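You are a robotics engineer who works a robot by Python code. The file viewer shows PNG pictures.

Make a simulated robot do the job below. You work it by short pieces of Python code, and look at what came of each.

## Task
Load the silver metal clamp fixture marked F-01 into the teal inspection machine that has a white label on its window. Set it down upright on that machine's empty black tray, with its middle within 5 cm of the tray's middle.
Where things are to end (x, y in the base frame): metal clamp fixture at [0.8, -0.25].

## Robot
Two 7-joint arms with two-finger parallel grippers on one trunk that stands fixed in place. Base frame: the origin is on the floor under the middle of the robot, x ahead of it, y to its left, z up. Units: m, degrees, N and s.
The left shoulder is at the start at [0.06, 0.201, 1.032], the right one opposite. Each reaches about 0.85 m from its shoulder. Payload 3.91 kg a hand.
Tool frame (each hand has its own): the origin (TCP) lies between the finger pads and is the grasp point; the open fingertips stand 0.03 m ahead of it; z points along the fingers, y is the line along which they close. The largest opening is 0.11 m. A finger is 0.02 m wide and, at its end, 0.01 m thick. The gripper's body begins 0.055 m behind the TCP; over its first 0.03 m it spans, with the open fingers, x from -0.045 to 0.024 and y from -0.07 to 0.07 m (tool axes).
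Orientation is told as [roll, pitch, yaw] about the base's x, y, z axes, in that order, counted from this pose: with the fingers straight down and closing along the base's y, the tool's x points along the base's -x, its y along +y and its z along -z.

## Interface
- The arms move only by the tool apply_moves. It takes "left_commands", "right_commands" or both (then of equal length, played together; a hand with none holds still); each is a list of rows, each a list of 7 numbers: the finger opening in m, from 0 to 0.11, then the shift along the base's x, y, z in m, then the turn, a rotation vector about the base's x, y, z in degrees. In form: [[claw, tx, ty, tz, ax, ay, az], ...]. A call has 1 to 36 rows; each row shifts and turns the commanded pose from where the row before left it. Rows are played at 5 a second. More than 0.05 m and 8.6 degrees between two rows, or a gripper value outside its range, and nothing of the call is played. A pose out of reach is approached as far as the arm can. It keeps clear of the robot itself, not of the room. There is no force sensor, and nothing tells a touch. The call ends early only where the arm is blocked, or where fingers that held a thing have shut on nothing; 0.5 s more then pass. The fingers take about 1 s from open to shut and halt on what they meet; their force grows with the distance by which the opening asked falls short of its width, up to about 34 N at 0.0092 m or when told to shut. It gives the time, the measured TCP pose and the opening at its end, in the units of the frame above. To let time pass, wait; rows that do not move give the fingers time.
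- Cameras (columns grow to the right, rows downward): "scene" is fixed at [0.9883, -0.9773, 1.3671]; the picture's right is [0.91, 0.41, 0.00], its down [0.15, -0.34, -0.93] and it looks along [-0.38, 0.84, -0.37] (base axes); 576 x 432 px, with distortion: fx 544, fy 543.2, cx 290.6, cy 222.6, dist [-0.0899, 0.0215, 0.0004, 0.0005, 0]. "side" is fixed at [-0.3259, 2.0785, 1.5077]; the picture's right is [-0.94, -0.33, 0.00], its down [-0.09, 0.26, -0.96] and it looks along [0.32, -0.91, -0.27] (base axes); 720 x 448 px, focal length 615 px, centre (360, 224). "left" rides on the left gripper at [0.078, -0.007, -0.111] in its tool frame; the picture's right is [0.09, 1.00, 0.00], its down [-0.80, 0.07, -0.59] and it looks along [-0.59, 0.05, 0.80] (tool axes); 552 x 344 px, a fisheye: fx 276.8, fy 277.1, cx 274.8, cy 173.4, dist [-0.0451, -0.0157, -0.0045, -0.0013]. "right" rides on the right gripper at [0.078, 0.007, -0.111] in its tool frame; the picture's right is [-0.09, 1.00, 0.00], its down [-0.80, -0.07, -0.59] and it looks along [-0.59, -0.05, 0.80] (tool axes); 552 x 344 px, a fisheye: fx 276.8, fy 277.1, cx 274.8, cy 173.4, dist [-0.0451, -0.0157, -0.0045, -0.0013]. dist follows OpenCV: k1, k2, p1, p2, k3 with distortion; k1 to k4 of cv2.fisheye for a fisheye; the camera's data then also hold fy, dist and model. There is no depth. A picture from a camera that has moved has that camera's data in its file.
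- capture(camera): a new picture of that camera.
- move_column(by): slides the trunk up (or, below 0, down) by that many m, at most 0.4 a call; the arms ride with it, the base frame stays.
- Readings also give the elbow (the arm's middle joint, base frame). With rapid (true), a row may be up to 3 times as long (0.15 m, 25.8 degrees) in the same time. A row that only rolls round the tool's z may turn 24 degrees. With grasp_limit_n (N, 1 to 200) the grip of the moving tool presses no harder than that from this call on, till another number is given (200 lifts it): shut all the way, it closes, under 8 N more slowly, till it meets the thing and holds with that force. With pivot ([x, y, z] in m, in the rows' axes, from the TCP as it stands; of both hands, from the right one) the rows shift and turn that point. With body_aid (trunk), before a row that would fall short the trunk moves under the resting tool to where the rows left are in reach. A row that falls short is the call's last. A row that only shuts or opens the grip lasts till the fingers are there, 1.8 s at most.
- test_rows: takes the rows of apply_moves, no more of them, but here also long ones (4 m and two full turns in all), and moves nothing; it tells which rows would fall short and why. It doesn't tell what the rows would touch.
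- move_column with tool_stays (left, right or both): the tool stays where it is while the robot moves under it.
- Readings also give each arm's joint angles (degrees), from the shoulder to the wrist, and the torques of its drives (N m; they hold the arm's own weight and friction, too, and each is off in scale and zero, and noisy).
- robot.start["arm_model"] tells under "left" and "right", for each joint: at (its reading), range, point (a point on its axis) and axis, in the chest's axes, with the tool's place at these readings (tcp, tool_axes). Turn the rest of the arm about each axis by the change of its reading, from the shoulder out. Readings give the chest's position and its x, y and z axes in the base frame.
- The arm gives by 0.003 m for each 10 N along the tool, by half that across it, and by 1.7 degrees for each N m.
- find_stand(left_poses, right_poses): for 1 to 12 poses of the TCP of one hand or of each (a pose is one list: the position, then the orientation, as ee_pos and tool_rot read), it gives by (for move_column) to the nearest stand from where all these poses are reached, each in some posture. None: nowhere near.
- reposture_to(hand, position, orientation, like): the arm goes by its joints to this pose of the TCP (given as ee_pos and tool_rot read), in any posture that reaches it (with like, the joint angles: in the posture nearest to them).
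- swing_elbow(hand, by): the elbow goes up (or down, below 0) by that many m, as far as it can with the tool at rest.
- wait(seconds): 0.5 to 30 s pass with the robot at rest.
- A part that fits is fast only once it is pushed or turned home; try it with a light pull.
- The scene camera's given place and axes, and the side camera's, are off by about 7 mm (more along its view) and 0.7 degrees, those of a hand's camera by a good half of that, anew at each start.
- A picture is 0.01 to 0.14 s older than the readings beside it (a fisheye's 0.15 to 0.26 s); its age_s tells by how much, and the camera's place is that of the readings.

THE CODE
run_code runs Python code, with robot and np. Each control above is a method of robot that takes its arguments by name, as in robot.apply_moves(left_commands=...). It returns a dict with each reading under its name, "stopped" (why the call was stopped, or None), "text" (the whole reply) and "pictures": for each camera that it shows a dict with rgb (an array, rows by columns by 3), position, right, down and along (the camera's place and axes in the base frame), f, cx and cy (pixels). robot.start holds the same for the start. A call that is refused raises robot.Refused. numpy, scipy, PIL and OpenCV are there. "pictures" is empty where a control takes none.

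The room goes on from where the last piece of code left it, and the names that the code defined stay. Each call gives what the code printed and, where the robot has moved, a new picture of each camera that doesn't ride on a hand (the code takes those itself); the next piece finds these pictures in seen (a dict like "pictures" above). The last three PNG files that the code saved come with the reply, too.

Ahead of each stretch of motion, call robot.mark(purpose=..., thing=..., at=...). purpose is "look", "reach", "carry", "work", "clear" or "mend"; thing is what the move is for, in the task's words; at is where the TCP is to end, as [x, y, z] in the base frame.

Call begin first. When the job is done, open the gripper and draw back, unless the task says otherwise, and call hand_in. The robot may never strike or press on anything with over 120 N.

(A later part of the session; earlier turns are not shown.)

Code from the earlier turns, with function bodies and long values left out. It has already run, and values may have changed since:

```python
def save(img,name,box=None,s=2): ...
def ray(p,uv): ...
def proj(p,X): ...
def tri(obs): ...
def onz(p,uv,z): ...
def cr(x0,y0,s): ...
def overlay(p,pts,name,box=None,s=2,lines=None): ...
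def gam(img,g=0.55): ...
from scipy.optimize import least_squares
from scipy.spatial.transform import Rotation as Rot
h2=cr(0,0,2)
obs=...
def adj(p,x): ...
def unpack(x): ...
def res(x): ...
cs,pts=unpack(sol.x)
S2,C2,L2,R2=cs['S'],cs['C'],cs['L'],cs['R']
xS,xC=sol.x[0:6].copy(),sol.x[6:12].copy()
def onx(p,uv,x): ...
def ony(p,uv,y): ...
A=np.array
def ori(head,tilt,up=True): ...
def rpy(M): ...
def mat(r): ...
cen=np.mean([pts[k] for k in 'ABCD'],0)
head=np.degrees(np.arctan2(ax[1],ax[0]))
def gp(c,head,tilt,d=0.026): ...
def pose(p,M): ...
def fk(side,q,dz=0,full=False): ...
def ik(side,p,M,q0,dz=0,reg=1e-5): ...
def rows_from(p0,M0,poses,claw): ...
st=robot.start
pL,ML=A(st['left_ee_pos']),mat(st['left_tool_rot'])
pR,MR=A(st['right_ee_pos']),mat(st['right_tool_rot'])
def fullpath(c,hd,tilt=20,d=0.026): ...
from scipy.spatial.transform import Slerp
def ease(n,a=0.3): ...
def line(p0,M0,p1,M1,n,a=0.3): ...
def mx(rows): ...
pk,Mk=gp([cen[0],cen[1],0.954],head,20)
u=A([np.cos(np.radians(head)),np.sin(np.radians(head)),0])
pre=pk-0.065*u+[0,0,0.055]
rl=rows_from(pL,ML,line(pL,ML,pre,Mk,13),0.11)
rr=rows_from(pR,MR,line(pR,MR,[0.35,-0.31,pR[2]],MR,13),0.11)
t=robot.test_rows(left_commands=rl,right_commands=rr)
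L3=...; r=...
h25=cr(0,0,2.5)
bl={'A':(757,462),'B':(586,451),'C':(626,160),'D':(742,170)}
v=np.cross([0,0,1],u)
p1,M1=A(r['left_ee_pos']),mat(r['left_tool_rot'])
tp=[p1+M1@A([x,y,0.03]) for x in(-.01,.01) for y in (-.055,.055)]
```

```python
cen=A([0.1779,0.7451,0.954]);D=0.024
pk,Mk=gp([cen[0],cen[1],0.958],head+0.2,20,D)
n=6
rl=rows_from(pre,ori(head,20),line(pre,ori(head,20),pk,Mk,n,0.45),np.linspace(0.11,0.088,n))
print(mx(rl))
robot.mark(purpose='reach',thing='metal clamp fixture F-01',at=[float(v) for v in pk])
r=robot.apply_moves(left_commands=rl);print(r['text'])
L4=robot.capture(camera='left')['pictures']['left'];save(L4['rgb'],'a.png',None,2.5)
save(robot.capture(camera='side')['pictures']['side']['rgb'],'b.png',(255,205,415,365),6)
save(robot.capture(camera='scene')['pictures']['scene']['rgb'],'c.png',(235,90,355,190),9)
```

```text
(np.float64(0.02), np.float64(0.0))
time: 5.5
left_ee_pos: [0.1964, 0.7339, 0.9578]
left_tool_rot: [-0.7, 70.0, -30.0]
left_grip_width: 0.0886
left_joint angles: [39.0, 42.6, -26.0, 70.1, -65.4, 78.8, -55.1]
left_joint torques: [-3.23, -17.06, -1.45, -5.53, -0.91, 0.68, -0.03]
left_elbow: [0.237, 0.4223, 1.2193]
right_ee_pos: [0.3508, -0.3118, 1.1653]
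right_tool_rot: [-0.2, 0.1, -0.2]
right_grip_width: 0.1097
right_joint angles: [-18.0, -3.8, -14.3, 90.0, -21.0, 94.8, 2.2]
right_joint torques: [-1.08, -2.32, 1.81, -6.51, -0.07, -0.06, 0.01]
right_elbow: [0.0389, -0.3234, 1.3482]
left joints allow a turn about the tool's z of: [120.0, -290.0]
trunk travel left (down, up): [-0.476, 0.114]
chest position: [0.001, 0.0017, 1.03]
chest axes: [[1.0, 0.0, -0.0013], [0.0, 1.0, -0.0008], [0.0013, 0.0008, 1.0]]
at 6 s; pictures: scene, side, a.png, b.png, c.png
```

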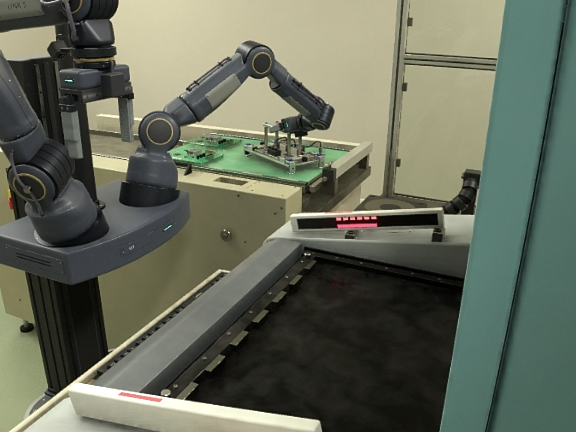

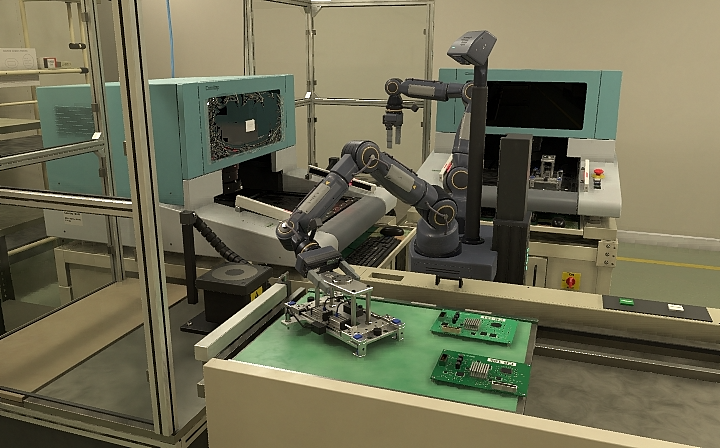

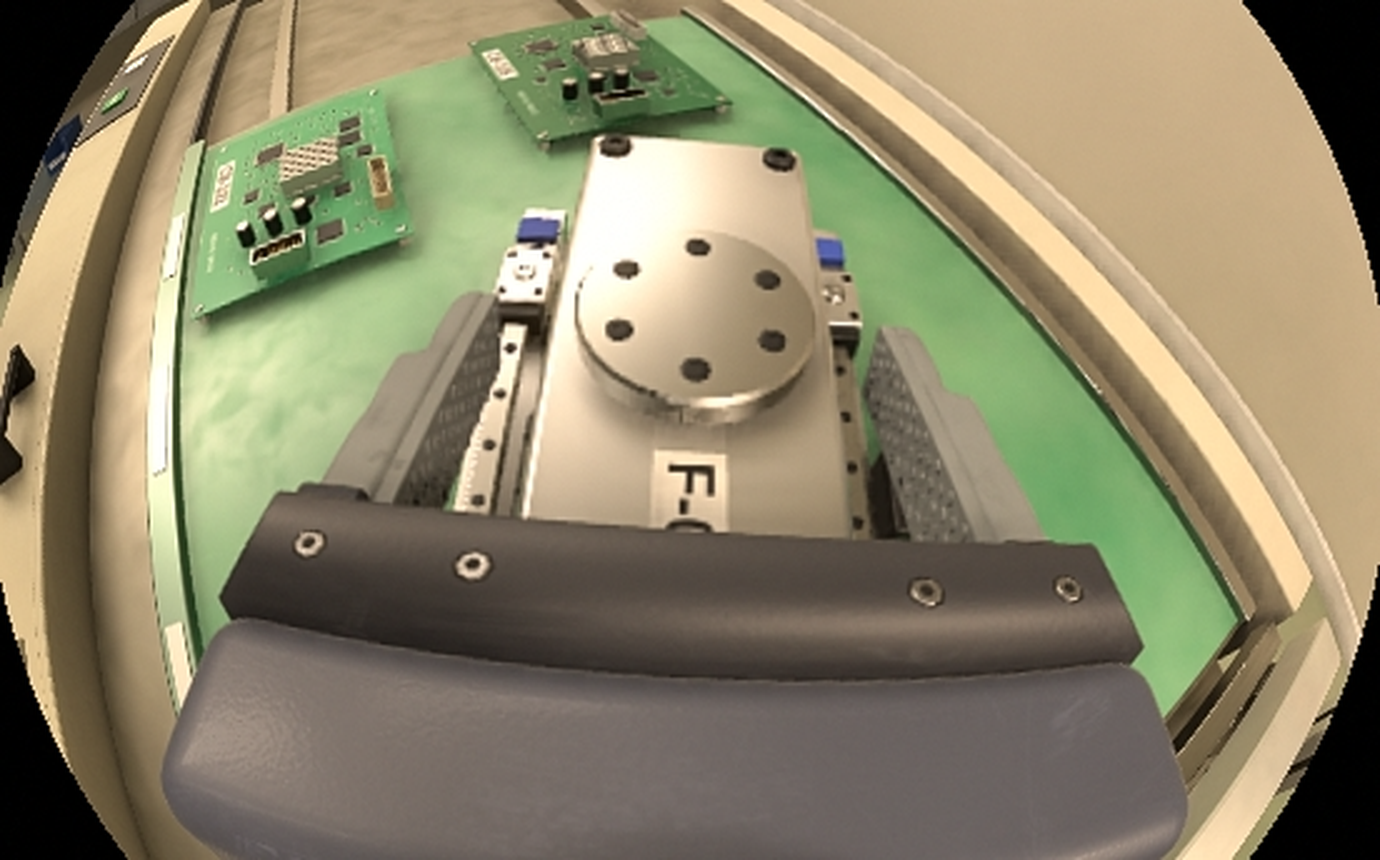

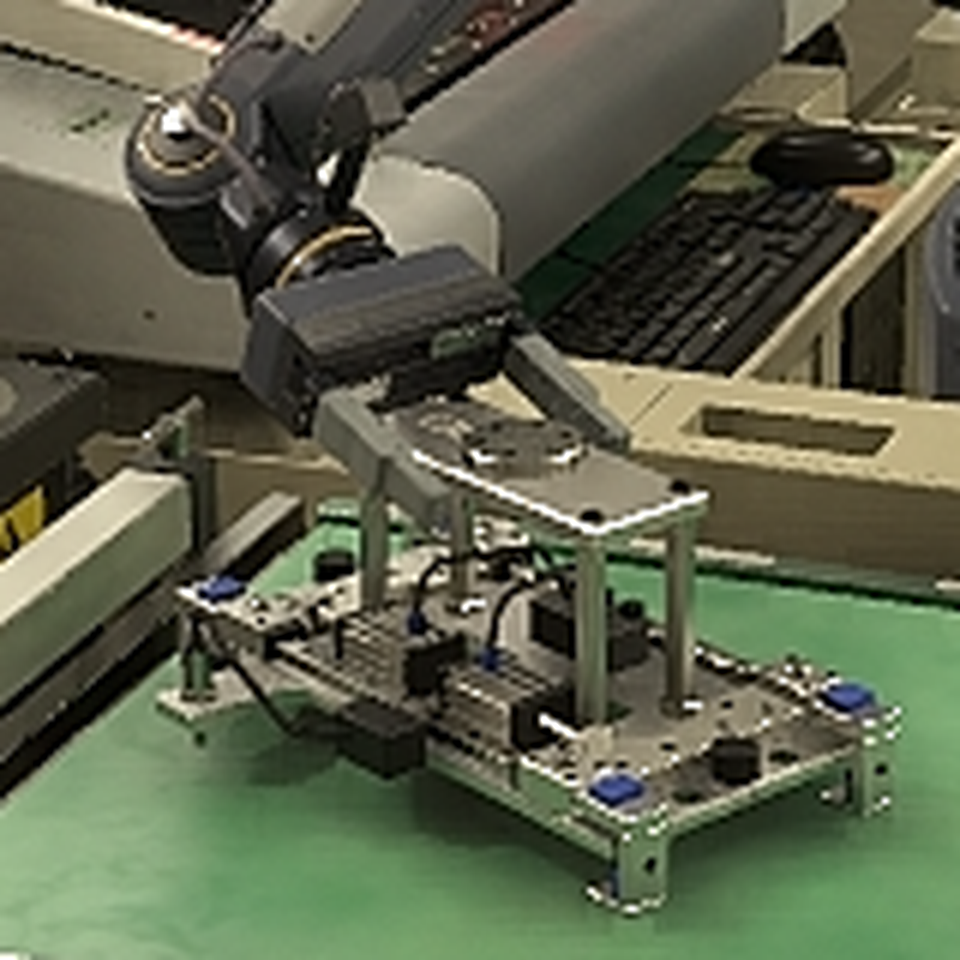

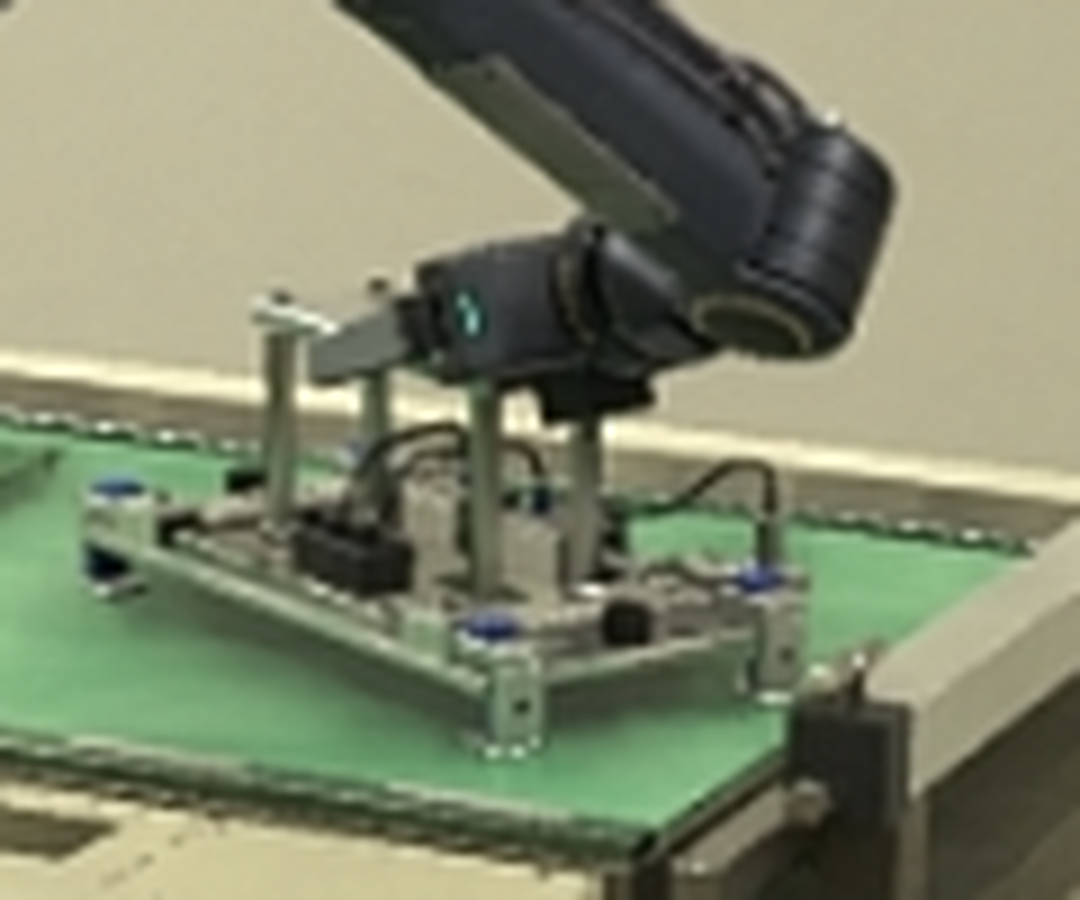

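```python
r_empty=r
r=robot.apply_moves(left_commands=[[0,0,0,0,0,0,0]]);print(r['left_grip_width'],r['left_ee_pos'],r['left_tool_rot'],r['stopped'])
r_grip=r
L5=robot.capture(camera='left')['pictures']['left']
if 0.055<r['left_grip_width']<0.067:
    robot.mark(purpose='carry',thing='metal clamp fixture F-01',at=[0.774,-0.226,0.97])
    cp,cM=pk+[0,0,0.045],Mk
    r=robot.apply_moves(left_commands=rows_from(pk,Mk,line(pk,Mk,cp,cM,4,0.5),0));print(r['text'])
    L6=robot.capture(camera='left')['pictures']['left']
    save(np.concatenate([L5['rgb'][30:240,150:400],L6['rgb'][30:240,150:400]],1),'a.png',None,3)
    S6=robot.capture(camera='side')['pictures']['side'];C6=robot.capture(camera='scene')['pictures']['scene']
    save(S6['rgb'],'b.png',(255,205,415,365),6);save(C6['rgb'],'c.png',(235,90,355,190),9)
```

```text
0.0641 [0.1968, 0.7341, 0.9579] [-0.9, 70.0, -29.8] None
time: 8.2
left_ee_pos: [0.1973, 0.7332, 1.0017]
left_tool_rot: [-1.9, 69.1, -31.2]
left_grip_width: 0.0634
left_joint angles: [37.3, 37.5, -26.5, 70.1, -65.4, 80.9, -60.2]
left_joint torques: [-4.7, -26.37, -5.68, -11.24, -5.27, 3.08, 0.17]
left_elbow: [0.2246, 0.4099, 1.2424]
right_ee_pos: [0.351, -0.3107, 1.1658]
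right_tool_rot: [-0.2, 0.1, -0.2]
right_grip_width: 0.1097
right_joint angles: [-17.9, -3.9, -14.4, 89.9, -21.0, 94.8, 2.0]
right_joint torques: [-1.25, -2.24, 1.98, -6.48, -0.05, -0.07, 0.01]
right_elbow: [0.0401, -0.3229, 1.3461]
left joints allow a turn about the tool's z of: [110.0, -290.0]
trunk travel left (down, up): [-0.476, 0.114]
chest position: [0.0011, 0.0039, 1.0309]
chest axes: [[1.0, 0.0, -0.0018], [0.0, 1.0, -0.0028], [0.0018, 0.0028, 1.0]]
at 8 s; pictures: scene, side, a.png, b.png, c.png
```

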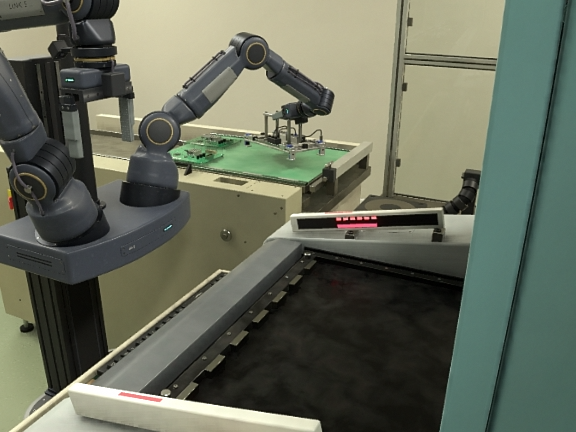

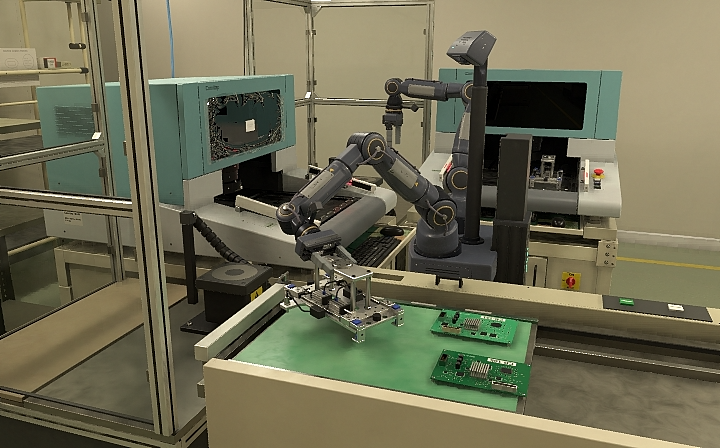

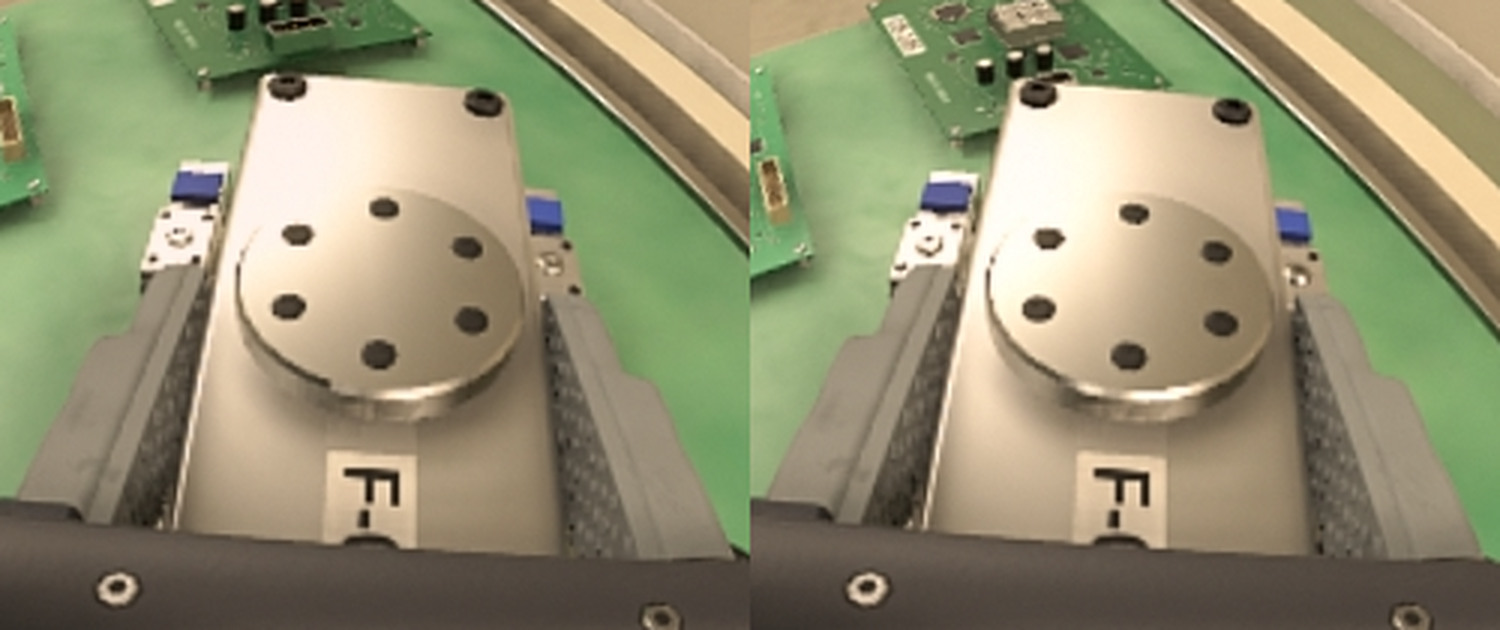

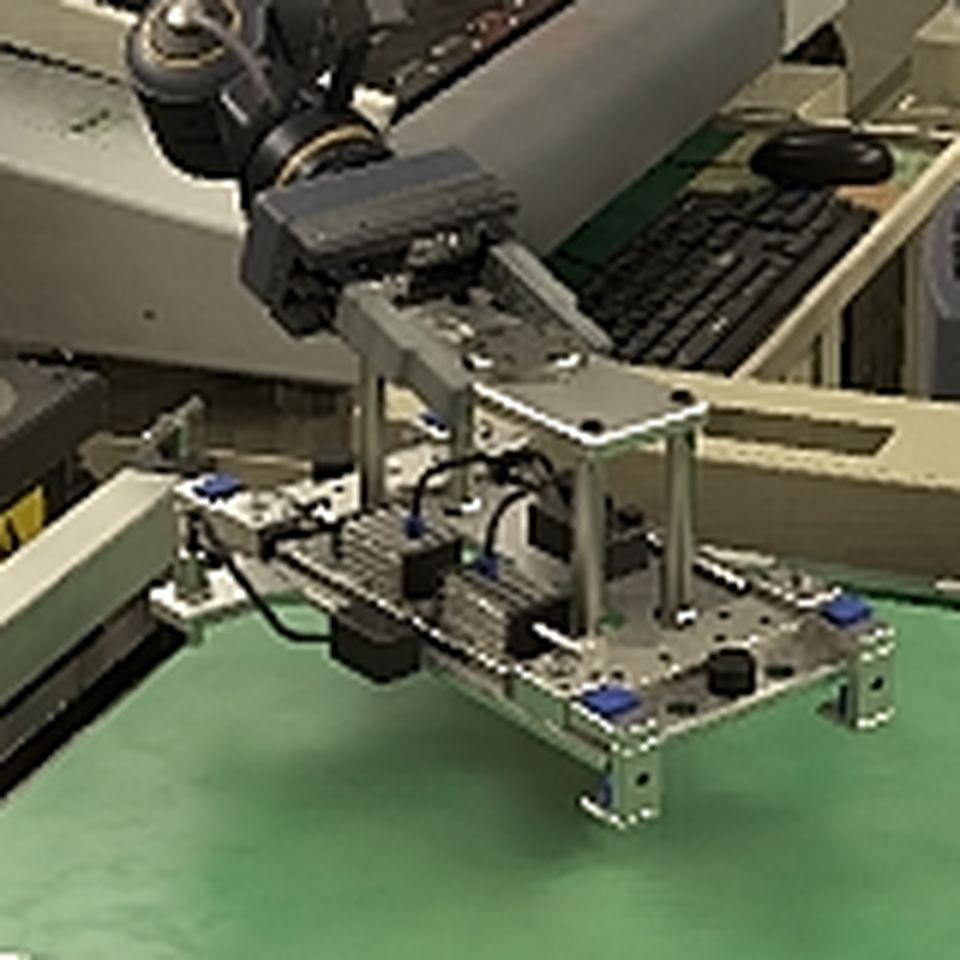

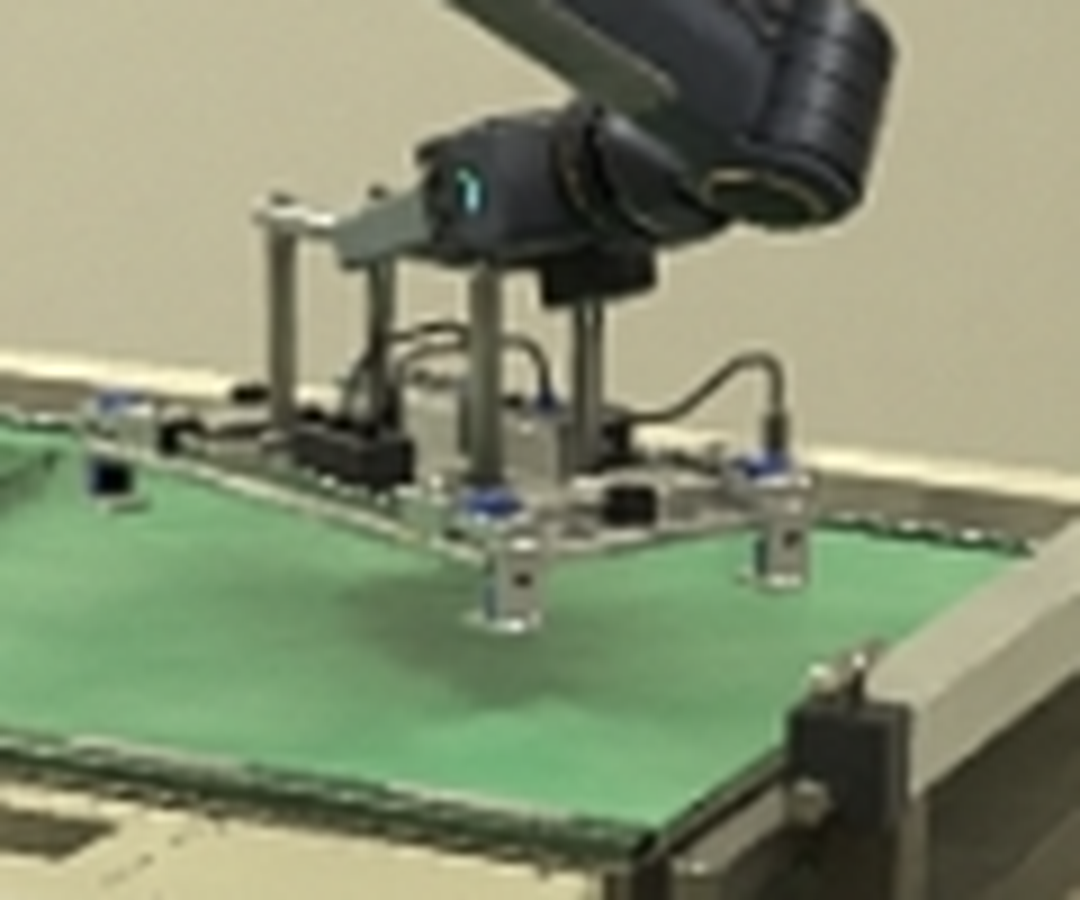

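```python
def jac_tau(q,pt=None):
    p,M,js=fk('left',q,full=True);c=p+M@A([D*np.sin(np.radians(20)),0,D*np.cos(np.radians(20))])
    return A([a@np.cross(c-o,[0,0,9.81]) for o,a in js])
g=jac_tau(A(r['left_joint angles']));dt=A(r['left_joint torques'])-A(r_empty['left_joint torques'])
print(g.round(2),dt.round(2),'mass',g@dt/(g@g))
def blob(img,uv,w=5):
    g=img.astype(float).mean(2);x,y=uv
    for _ in range(4):
        xi,yi=int(round(x)),int(round(y));a=g[yi-w:yi+w+1,xi-w-3:xi+w+4];m=np.clip(110-a,0,40)
        Y,X=np.mgrid[yi-w:yi+w+1,xi-w-3:xi+w+4];x,y=(m*X).sum()/m.sum(),(m*Y).sum()/m.sum()
    return round(float(x),2),round(float(y),2)
feat=[(150+287/3,30+90/3),(150+483/3,30+106/3),(150+384/3,30+210/3),(150+378/3,30+355/3)]
import time
c=robot.capture(camera='left');L7=c['pictures']['left'];print(c.get('time'),c['text'][:100])
time.sleep(0.7)
c=robot.capture(camera='left');L8=c['pictures']['left'];print(c.get('time'))
for im in (L5,L6,L7,L8): print([blob(im['rgb'],f) for f in feat])
```

```text
[-0.38 -4.05 -1.89 -2.41 -1.8   1.07  0.  ] [-1.47 -9.31 -4.23 -5.71 -4.36  2.4   0.2 ] mass 2.323551401228136
None taken
None
[(245.86, 56.32), (310.89, 64.02), (277.94, 99.04), (276.05, 147.96)]
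[(246.14, 59.86), (310.49, 66.87), (277.96, 100.85), (276.08, 148.52)]
[(246.14, 59.87), (310.5, 66.87), (277.96, 100.85), (276.08, 148.53)]
[(246.09, 59.75), (310.45, 66.84), (277.91, 100.82), (276.03, 148.52)]
at 8 s; pictures: none, as the robot has not moved
```

```python
from scipy.interpolate import CubicSpline
h0=head+0.2
W=A([[cen[0],cen[1],cp[2],h0,20],[0.215,0.728,1.06,143,19.3],[0.34,0.665,1.108,116,18.3],[0.50,0.52,1.128,80,17.8],[0.615,0.30,1.135,44,17.7],[0.665,0.08,1.13,14,17.7],[0.72,-0.11,1.10,-11,17.7],[0.787,-0.222,1.015,-23.5,17.7]])
def spl(W,n,a=0.25):
    s=np.r_[0,np.cumsum(np.linalg.norm(np.diff(W[:,:3],axis=0),axis=1))];f=CubicSpline(s/s[-1],W,bc_type='natural');return f(ease(n,a))
T=spl(W,36)
path=[gp(w[:3],w[3],w[4],D) for w in T]
q=A(r['left_joint angles'])
fp=np.concatenate([A([[a,b] for a in np.linspace(-.148,.148,15) for b in np.linspace(-.078,.078,9)]),[[-.11,-.125],[-.08,-.125],[0.03,-.11]]])
for w,(p,M) in zip(T,path):
    q,e=ik('left',p,M,q)
    h=np.radians(w[3]);xy=w[:2]+fp@A([[np.cos(h),np.sin(h)],[-np.sin(h),np.cos(h)]]);zf=w[2]-0.135
    top=np.full(len(xy),0.842)
    x,y=xy.T
    top[(x>0.37)&(x<0.46)&(y>0.53)]=0.895
    m=(y>0.03)&(y<0.23)&(x>0.42);top[m]=0.87+0.19*(x[m]-0.5)
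    m=(y>0.06)&(y<0.12)&(x>0.49);top[m]=0.912+0.222*(x[m]-0.51)
    m=(y>0.33)&(y<0.43)&(x>0.66);top[m]=np.minimum(0.99,0.86+0.8*(x[m]-0.66))
    m=(y<0.03)&(x<0.615);top[m]=0.88
    print(w.round(3),q.round(0),round(e,4),'clear',(zf-top.max()).round(3),'xmax',x.max().round(3))
rl=rows_from(cp,cM,path,0);print(mx(rl),robot.test_rows(left_commands=rl)['text'])
```

```text
[  0.18    0.744   1.006 150.361  19.96 ] [ 37.  38. -27.  69. -66.  82. -60.] 0.0 clear 0.029 xmax 0.347
[  0.185   0.742   1.016 149.267  19.845] [ 35.  37. -27.  70. -67.  82. -60.] 0.0 clear 0.039 xmax 0.352
[  0.194   0.738   1.032 147.411  19.659] [ 34.  35. -27.  71. -68.  82. -61.] 0.0 clear 0.055 xmax 0.361
[  0.207   0.731   1.051 144.6    19.416] [ 31.  33. -26.  72. -70.  83. -63.] 0.0 clear 0.021 xmax 0.373
[  0.227   0.722   1.071 140.371  19.14 ] [ 27.  30. -26.  74. -73.  83. -64.] 0.0 clear 0.041 xmax 0.392
[  0.255   0.71    1.087 134.425  18.86 ] [ 23.  27. -25.  77. -76.  83. -65.] 0.0 clear 0.057 xmax 0.421
[  0.289   0.693   1.098 127.023  18.598] [ 19.  25. -23.  80. -80.  82. -65.] 0.0 clear 0.068 xmax 0.455
[  0.327   0.673   1.106 118.815  18.368] [ 15.  24. -21.  83. -83.  81. -65.] 0.0 clear 0.076 xmax 0.49
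[  0.364   0.649   1.112 110.691  18.183] [ 11.  22. -19.  86. -86.  79. -65.] 0.0 clear 0.082 xmax 0.52
[  0.399   0.623   1.117 103.091  18.043] [  7.  22. -17.  88. -89.  78. -66.] 0.0 clear 0.087 xmax 0.546
[ 0.432  0.595  1.121 95.945 17.94 ] [  4.  21. -15.  90. -92.  77. -66.] 0.0 clear 0.091 xmax 0.568
[ 0.462  0.565  1.124 89.137 17.867] [  1.  21. -13.  92. -93.  76. -66.] 0.0 clear 0.094 xmax 0.586
[ 0.49   0.533  1.127 82.55  17.816] [ -1.  21. -11.  93. -95.  74. -67.] 0.0 clear 0.097 xmax 0.603
[ 0.515  0.499  1.129 76.073 17.778] [ -4.  21.  -9.  94. -97.  73. -67.] 0.0 clear 0.099 xmax 0.629
[ 0.539  0.463  1.131 69.666 17.75 ] [ -6.  22.  -7.  95. -98.  72. -68.] 0.0 clear 0.154 xmax 0.664
[ 0.561  0.426  1.133 63.344 17.729] [ -9.  23.  -5.  96. -99.  70. -68.] 0.0 clear 0.128 xmax 0.697
[ 0.581  0.387  1.134 57.122 17.715] [ -11.   23.   -4.   96. -100.   68.  -69.] 0.0 clear 0.105 xmax 0.726
[ 0.598  0.348  1.135 51.016 17.706] [ -13.   24.   -2.   96. -102.   67.  -70.] 0.0 clear 0.067 xmax 0.752
[ 0.613  0.307  1.135 45.042 17.701] [ -15.   26.    0.   96. -103.   65.  -70.] 0.0 clear 0.05 xmax 0.772
[ 0.625  0.266  1.135 39.208 17.698] [ -17.   27.    2.   96. -104.   63.  -71.] 0.0 clear 0.058 xmax 0.789
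[ 0.635  0.225  1.134 33.485 17.697] [ -18.   29.    3.   95. -105.   61.  -71.] 0.0 clear 0.059 xmax 0.802
[ 0.645  0.183  1.133 27.823 17.697] [ -20.   30.    5.   95. -106.   59.  -72.] 0.0 clear 0.039 xmax 0.812
[ 0.653  0.141  1.132 22.173 17.698] [ -22.   32.    6.   93. -107.   57.  -72.] 0.0 clear 0.021 xmax 0.819
[ 0.661  0.099  1.131 16.486 17.7  ] [ -23.   35.    8.   91. -108.   54.  -73.] 0.0 clear 0.014 xmax 0.825
[ 0.67   0.056  1.129 10.721 17.7  ] [ -24.   38.    9.   89. -109.   51.  -75.] 0.0 clear 0.013 xmax 0.83
[6.8000e-01 1.3000e-02 1.1270e+00 4.9540e+00 1.7701e+01] [ -25.   41.   10.   85. -110.   48.  -77.] 0.0 clear 0.01 xmax 0.834
[ 0.691 -0.029  1.122 -0.64  17.701] [ -26.   44.   11.   81. -111.   44.  -79.] 0.0 clear 0.052 xmax 0.84
[ 0.704 -0.069  1.114 -5.857 17.7  ] [ -26.   49.   12.   75. -112.   40.  -81.] 0.0 clear 0.099 xmax 0.859
[  0.718  -0.105   1.102 -10.415  17.7  ] [ -27.   54.   13.   69. -112.   36.  -84.] 0.0 clear 0.087 xmax 0.878
[  0.733  -0.136   1.086 -14.131  17.7  ] [ -27.   59.   13.   63. -112.   32.  -87.] 0.0 clear 0.071 xmax 0.895
[  0.747  -0.162   1.068 -17.083  17.7  ] [ -27.   65.   14.   56. -112.   28.  -90.] 0.0 clear 0.053 xmax 0.912
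[  0.761  -0.183   1.051 -19.407  17.7  ] [ -27.   70.   14.   49. -109.   25.  -94.] 0.0 clear 0.036 xmax 0.926
[  0.772  -0.2     1.036 -21.19   17.7  ] [ -28.   75.   15.   43. -106.   23. -100.] 0.0 clear 0.021 xmax 0.938
[  0.78   -0.212   1.024 -22.469  17.7  ] [ -27.   79.   17.   37. -102.   21. -106.] 0.0 clear 0.009 xmax 0.947
[  0.785  -0.22    1.017 -23.243  17.7  ] [ -27.   82.   19.   32.  -99.   20. -112.] 0.0 clear 0.04 xmax 0.952
[  0.787  -0.222   1.015 -23.5    17.7  ] [ -27.   83.   19.   31.  -98.   20. -114.] 0.0 clear 0.038 xmax 0.954
(np.float64(0.043), np.float64(8.2)) every row is in reach
at 8 s; pictures: scene, side
```

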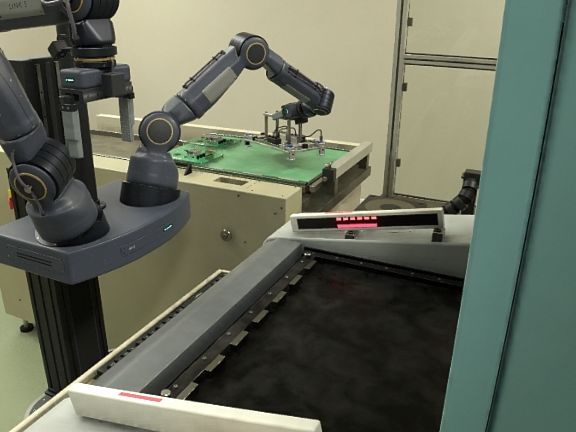

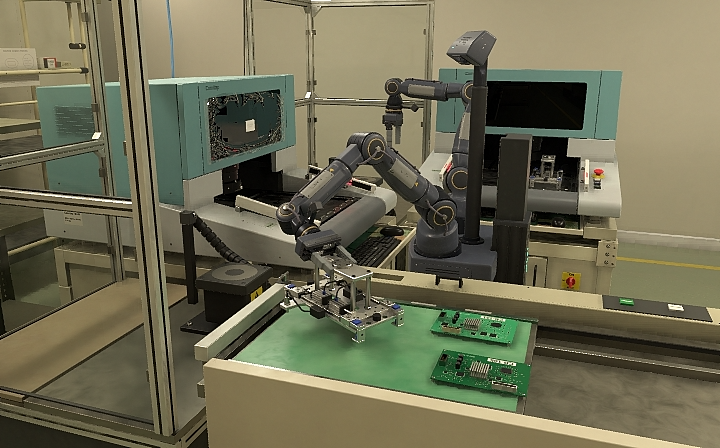

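```python
W=A([[cen[0],cen[1],cp[2],h0,20],[0.212,0.729,1.068,143,19.3],[0.34,0.662,1.12,116,18.3],[0.495,0.515,1.148,80,17.8],[0.595,0.30,1.162,45,17.7],[0.645,0.08,1.16,14,17.7],[0.712,-0.11,1.122,-11,17.7],[0.787,-0.222,1.022,-23.5,17.7]])
T=spl(W,36);path=[gp(w[:3],w[3],w[4],D) for w in T]
rl=rows_from(cp,cM,path,0);t=robot.test_rows(left_commands=rl)['text'];print(mx(rl),t)
if 'every row' in t and mx(rl)[1]<8.55:
    robot.mark(purpose='carry',thing='metal clamp fixture F-01',at=[0.775,-0.221,0.968])
    r=robot.apply_moves(left_commands=rl);print(r['text']);cp,cM=path[-1];print(cp,rpy(cM))
    L9=robot.capture(camera='left')['pictures']['left'];save(gam(L9['rgb'],0.7),'a.png',None,2.5);print([blob(L9['rgb'],f) for f in feat])
    S9=robot.capture(camera='side')['pictures']['side'];C9=robot.capture(camera='scene')['pictures']['scene']
    save(gam(S9['rgb'],0.7),'b.png',(200,130,400,250),7);save(gam(C9['rgb'],0.7),'c.png',(250,160,480,420),4.5)
```

```text
(np.float64(0.044), np.float64(8.2)) every row is in reach
time: 17.3
left_ee_pos: [0.7629, -0.2139, 1.0232]
left_tool_rot: [-0.8, 71.6, 155.4]
left_grip_width: 0.064
left_joint angles: [-27.7, 80.3, 18.6, 33.5, -97.4, 20.9, -113.8]
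left_joint torques: [-13.22, -39.2, 4.13, -16.33, -1.98, -2.4, 0.2]
left_elbow: [0.3545, 0.0739, 1.1383]
right_ee_pos: [0.351, -0.3132, 1.1651]
right_tool_rot: [0.0, 0.2, -0.2]
right_grip_width: 0.1097
right_joint angles: [-18.1, -4.3, -14.1, 90.4, -21.2, 94.9, 2.5]
right_joint torques: [-1.25, -1.99, 1.89, -6.66, -0.04, -0.06, -0.02]
right_elbow: [0.0363, -0.3256, 1.3461]
left joints allow a turn about the tool's z of: [60.0, -300.0]
trunk travel left (down, up): [-0.476, 0.114]
chest position: [0.0045, -0.0023, 1.0327]
chest axes: [[1.0, 0.0, -0.0041], [0.0, 1.0, 0.0018], [0.0041, -0.0018, 1.0]]
[ 0.76499056 -0.21243002  1.022     ] [  0.   72.3 156.5]
[(246.4, 60.26), (311.0, 65.0), (278.0, 100.0), (273.59, 148.21)]
at 17 s; pictures: scene, side, a.png, b.png, c.png
```

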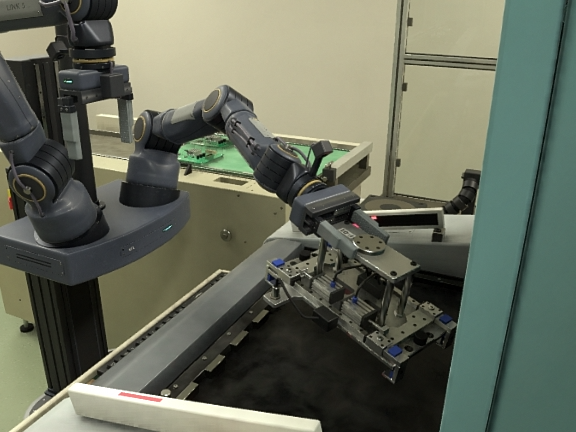

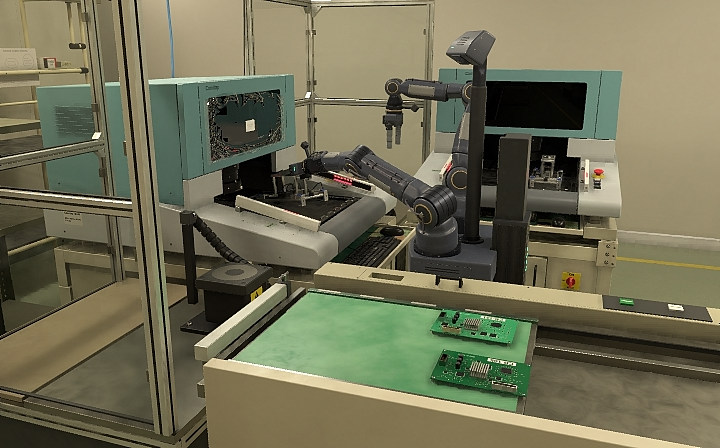

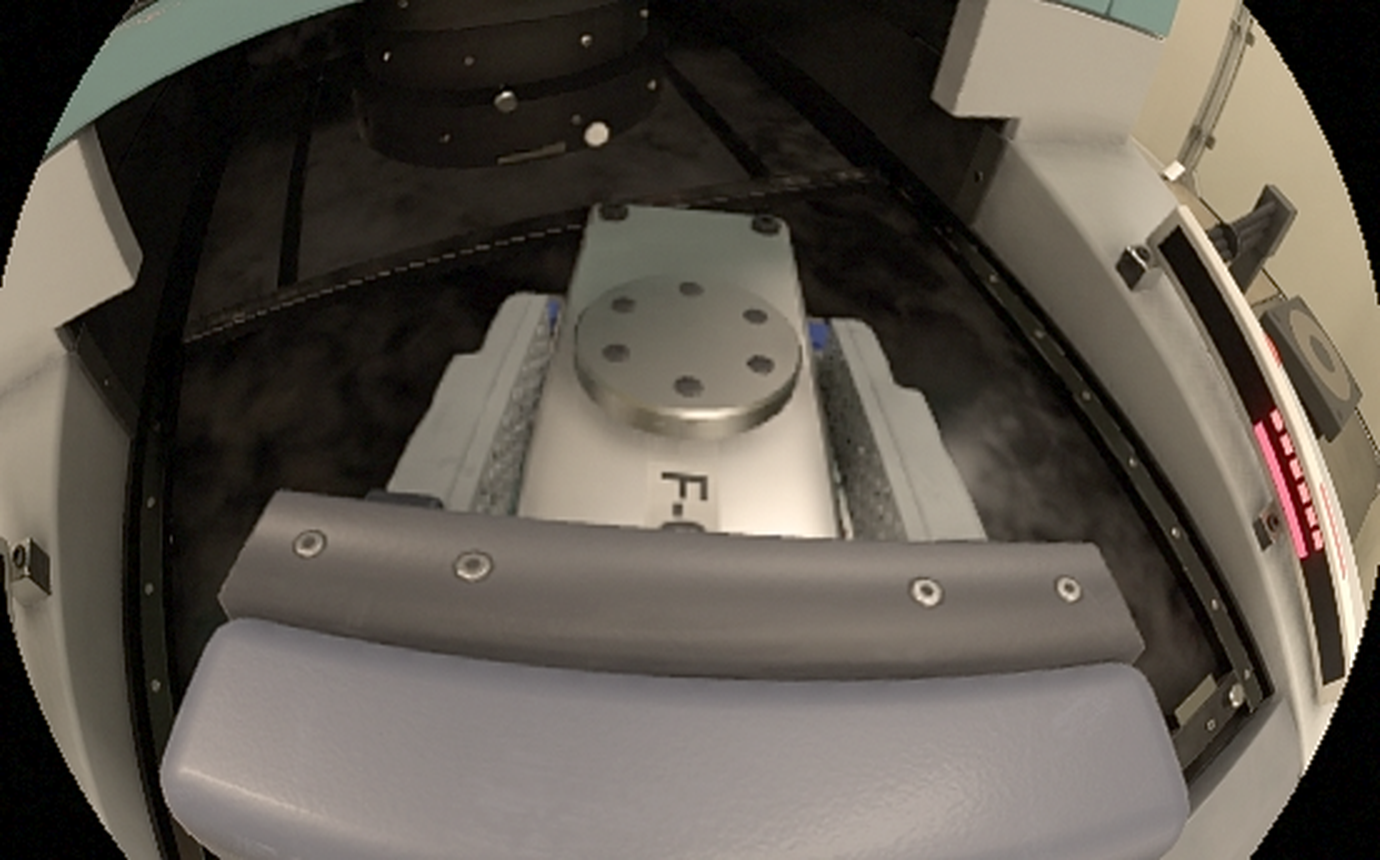

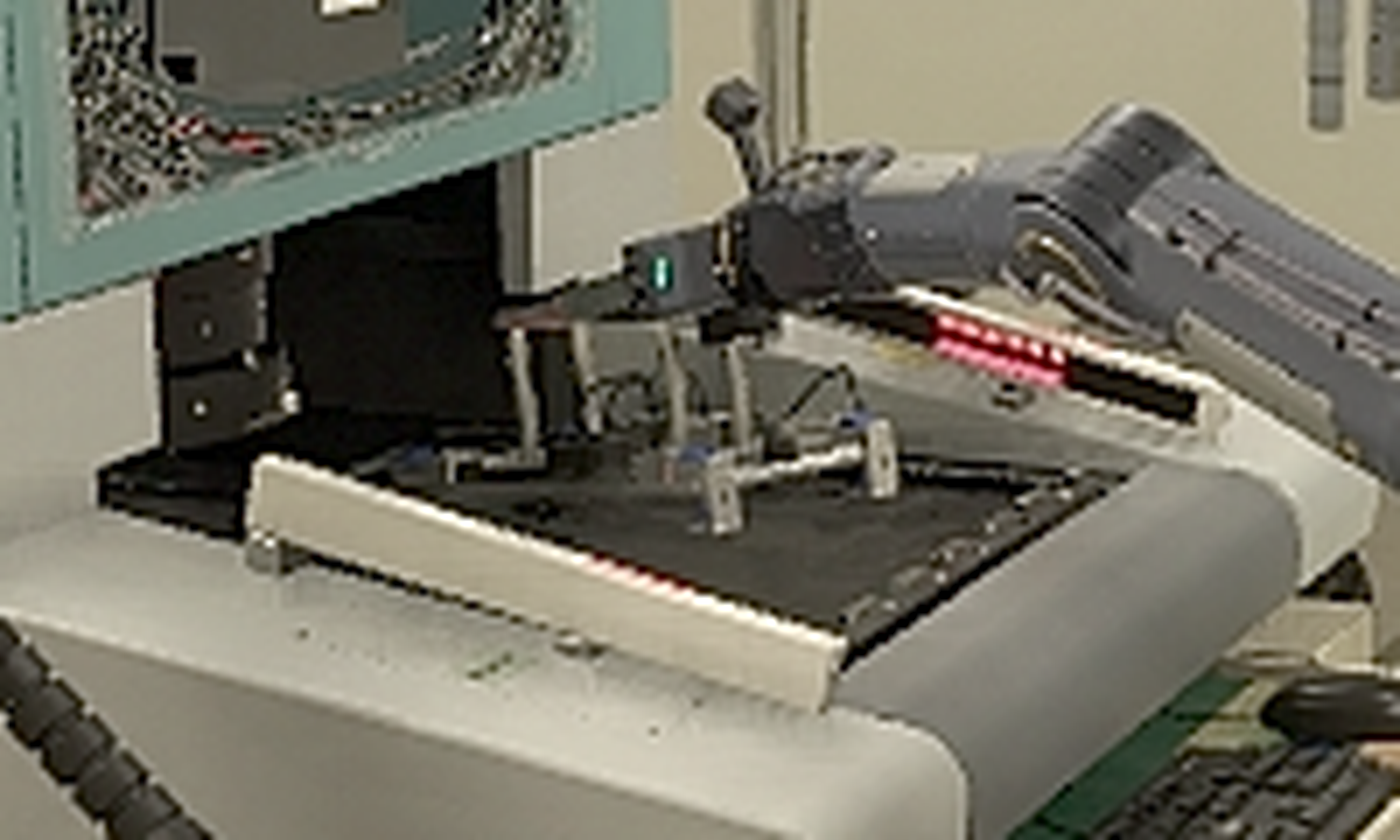

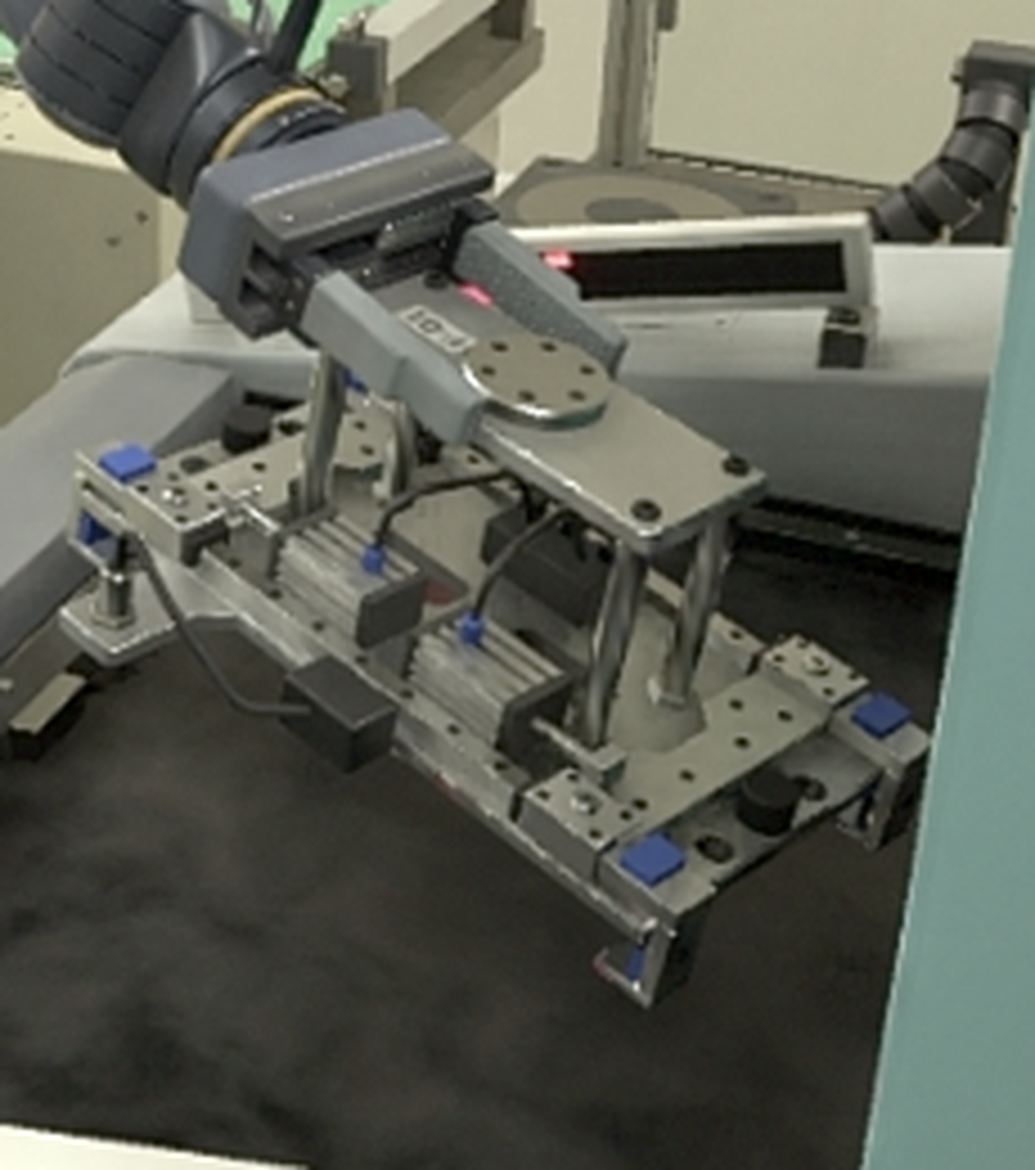

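```python
ZB=0.830
mod={'A':[-.071,-.024,.9605-ZB],'B':[-.071,.024,.9605-ZB],'C':[.071,.024,.9605-ZB],'D':[.071,-.024,.9605-ZB],'bA':[-.129,-.0625,.877-ZB],'bB':[-.129,.0625,.877-ZB],'bC':[.129,.0625,.877-ZB],'bD':[.129,-.0625,.877-ZB]}
c9=cr(250,160,4.5);s9=cr(200,130,7)
def fit(ob,x0):
    def f(x):
        Rm=Rot.from_euler('xyz',x[3:]).as_matrix();return np.concatenate([proj(p,x[:3]+Rm@A(mod[k]))[0]-uv for p,k,uv in ob])
    s=least_squares(f,x0,method='lm');return s.x[:3],Rot.from_euler('xyz',s.x[3:]).as_matrix(),np.degrees(s.x[3:]),s.fun
ob=[(C2,k,c9(*uv)) for k,uv in {'B':(436,277),'C':(736,463),'D':(646,509),'bA':(127,460),'bC':(881,713),'bD':(653,857)}.items()]+[(S2,k,s9(*uv)) for k,uv in {'bB':(695,452),'bA':(855,418),'bC':(418,454)}.items()]
fo,fR,fe,rs=fit(ob,A([.78,-.22,.89,0,0.1,-0.4]));print(fo.round(4),fe.round(1),rs.round(1))
ob+=[(L9,'C',A(h25(613,211))+[-1,1]),(L9,'D',A(h25(766,223))+[-1,1])]
fo,fR,fe,rs=fit(ob,A([.78,-.22,.89,0,0.1,-0.4]));print(fo.round(4),fe.round(1),rs.round(1))
pn,Mn=A(r['left_ee_pos']),mat(r['left_tool_rot']);print('tcp in fixture',(fR.T@(pn-fo)).round(4),'tool z in fixture',np.degrees(np.arcsin((fR.T@Mn)[2,2])))
print('back rail',[onz(L9,h25(*uv),0.852) for uv in [(190,337),(400,268),(870,175)]])
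La=robot.capture(camera='left')['pictures']['left']
save(np.concatenate([L9['rgb'][50:240,170:380],La['rgb'][50:240,170:380]],1),'a.png',None,2.5)
```

```text
[ 0.7624 -0.2141  0.8867] [  0.7   9.4 -24.4] [-0.6 -0.1  0.5  0.3 -0.1 -0.1  0.2 -0.3  0.6  0.  -0.1 -0.1  0.3  0.1
  0.4  0.5  0.8  0.2]
[ 0.7618 -0.2128  0.8861] [ -0.3   9.5 -23.8] [-0.  -0.2  1.4 -0.1  1.3 -0.8  0.4 -0.8  0.6 -0.1  1.1 -1.1  0.5  0.5
  0.3  0.3  0.5  0.8  0.3  1.   1.5  0.9]
tcp in fixture [-0.0212 -0.0012  0.1354] tool z in fixture -8.893272024697042
back rail [array([1.0477, 0.0152, 0.852 ]), array([ 1.0459, -0.1445,  0.852 ]), array([ 1.0514, -0.4998,  0.852 ])]
at 17 s; pictures: a.png
```

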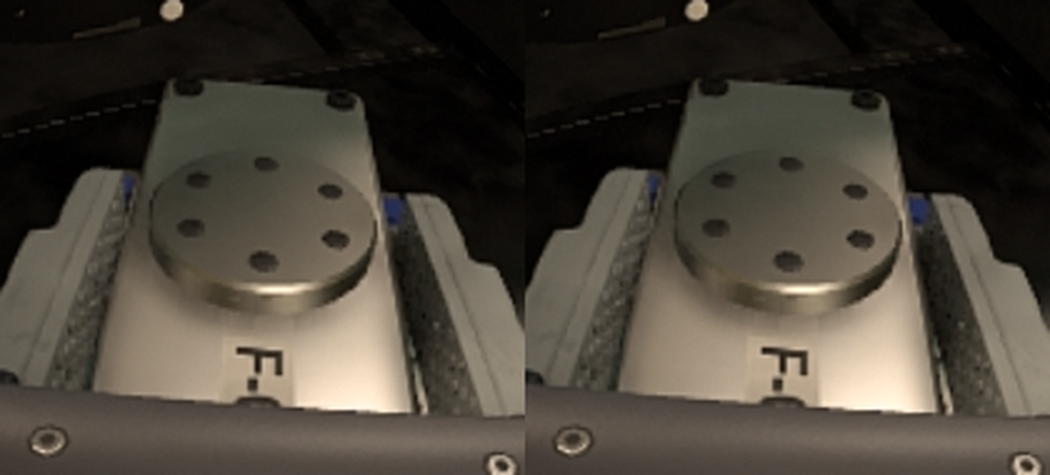

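```python
r_load=r
hd=-24.0
fR1=Rot.from_euler('z',hd,degrees=True).as_matrix();fo1=A([0.803,-0.236,0.841])
fRm=Rot.from_euler('xyz',[0.2,9.5,-24.1],degrees=True).as_matrix()
Mt=fR1@fRm.T@Mn;pt=fo1+fR1@fRm.T@(pn-fo)
print(pt,rpy(Mt))
pa=line(pn,Mn,pt,Mt,9,0.45)
for p,M in pa:
    Rf=M@Mn.T@fRm;o=p+M@Mn.T@(fo-pn);print([(o+Rf@A([a,0,0])).round(3) for a in(-.145,.145)])
rl=rows_from(pn,Mn,pa,0);t=robot.test_rows(left_commands=rl)['text'];print(t)
if 'every row' in t:
    robot.mark(purpose='carry',thing='metal clamp fixture F-01',at=[float(v) for v in pt])
    r=robot.apply_moves(left_commands=rl);print(r['text'])
    Lb=robot.capture(camera='left')['pictures']['left'];save(gam(Lb['rgb'],0.7),'a.png',None,2.5)
    Sb=robot.capture(camera='side')['pictures']['side'];Cb=robot.capture(camera='scene')['pictures']['scene']
    save(gam(Sb['rgb'],0.7),'b.png',(200,130,400,250),7);save(gam(Cb['rgb'],0.7),'c.png',(250,160,480,420),4.5)
```

```text
[ 0.78362796 -0.22750101  0.97643296] [-4.06393221e-02  8.11005972e+01  1.56257076e+02]
[array([ 0.632, -0.155,  0.908]), array([ 0.894, -0.272,  0.861])]
[array([ 0.636, -0.157,  0.901]), array([ 0.898, -0.274,  0.859])]
[array([ 0.641, -0.16 ,  0.892]), array([ 0.904, -0.277,  0.856])]
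[array([ 0.647, -0.164,  0.881]), array([ 0.911, -0.281,  0.853])]
[array([ 0.654, -0.167,  0.869]), array([ 0.918, -0.285,  0.849])]
[array([ 0.66 , -0.171,  0.858]), array([ 0.925, -0.289,  0.846])]
[array([ 0.666, -0.174,  0.849]), array([ 0.93 , -0.292,  0.843])]
[array([ 0.669, -0.176,  0.843]), array([ 0.934, -0.294,  0.842])]
[array([ 0.671, -0.177,  0.841]), array([ 0.935, -0.295,  0.841])]
every row is in reach
time: 19.6
left_ee_pos: [0.784, -0.2267, 0.979]
left_tool_rot: [1.7, 81.9, 158.1]
left_grip_width: 0.0637
left_joint angles: [-28.7, 92.0, 10.1, 22.5, -134.2, 15.2, -71.2]
left_joint torques: [-10.81, -37.07, 1.8, -15.57, -1.36, 1.72, 0.15]
left_elbow: [0.3535, 0.0465, 1.078]
right_ee_pos: [0.3506, -0.3132, 1.1651]
right_tool_rot: [0.0, 0.1, -0.2]
right_grip_width: 0.1097
right_joint angles: [-18.1, -4.3, -14.1, 90.4, -21.2, 94.8, 2.5]
right_joint torques: [-0.95, -1.79, 1.83, -6.16, -0.03, -0.14, -0.02]
right_elbow: [0.0363, -0.3256, 1.3461]
left joints allow a turn about the tool's z of: [210.0, -280.0]
trunk travel left (down, up): [-0.476, 0.114]
chest position: [0.004, -0.0023, 1.0328]
chest axes: [[1.0, -0.0001, -0.0035], [0.0001, 1.0, 0.0018], [0.0035, -0.0018, 1.0]]
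at 20 s; pictures: scene, side, a.png, b.png, c.png
```

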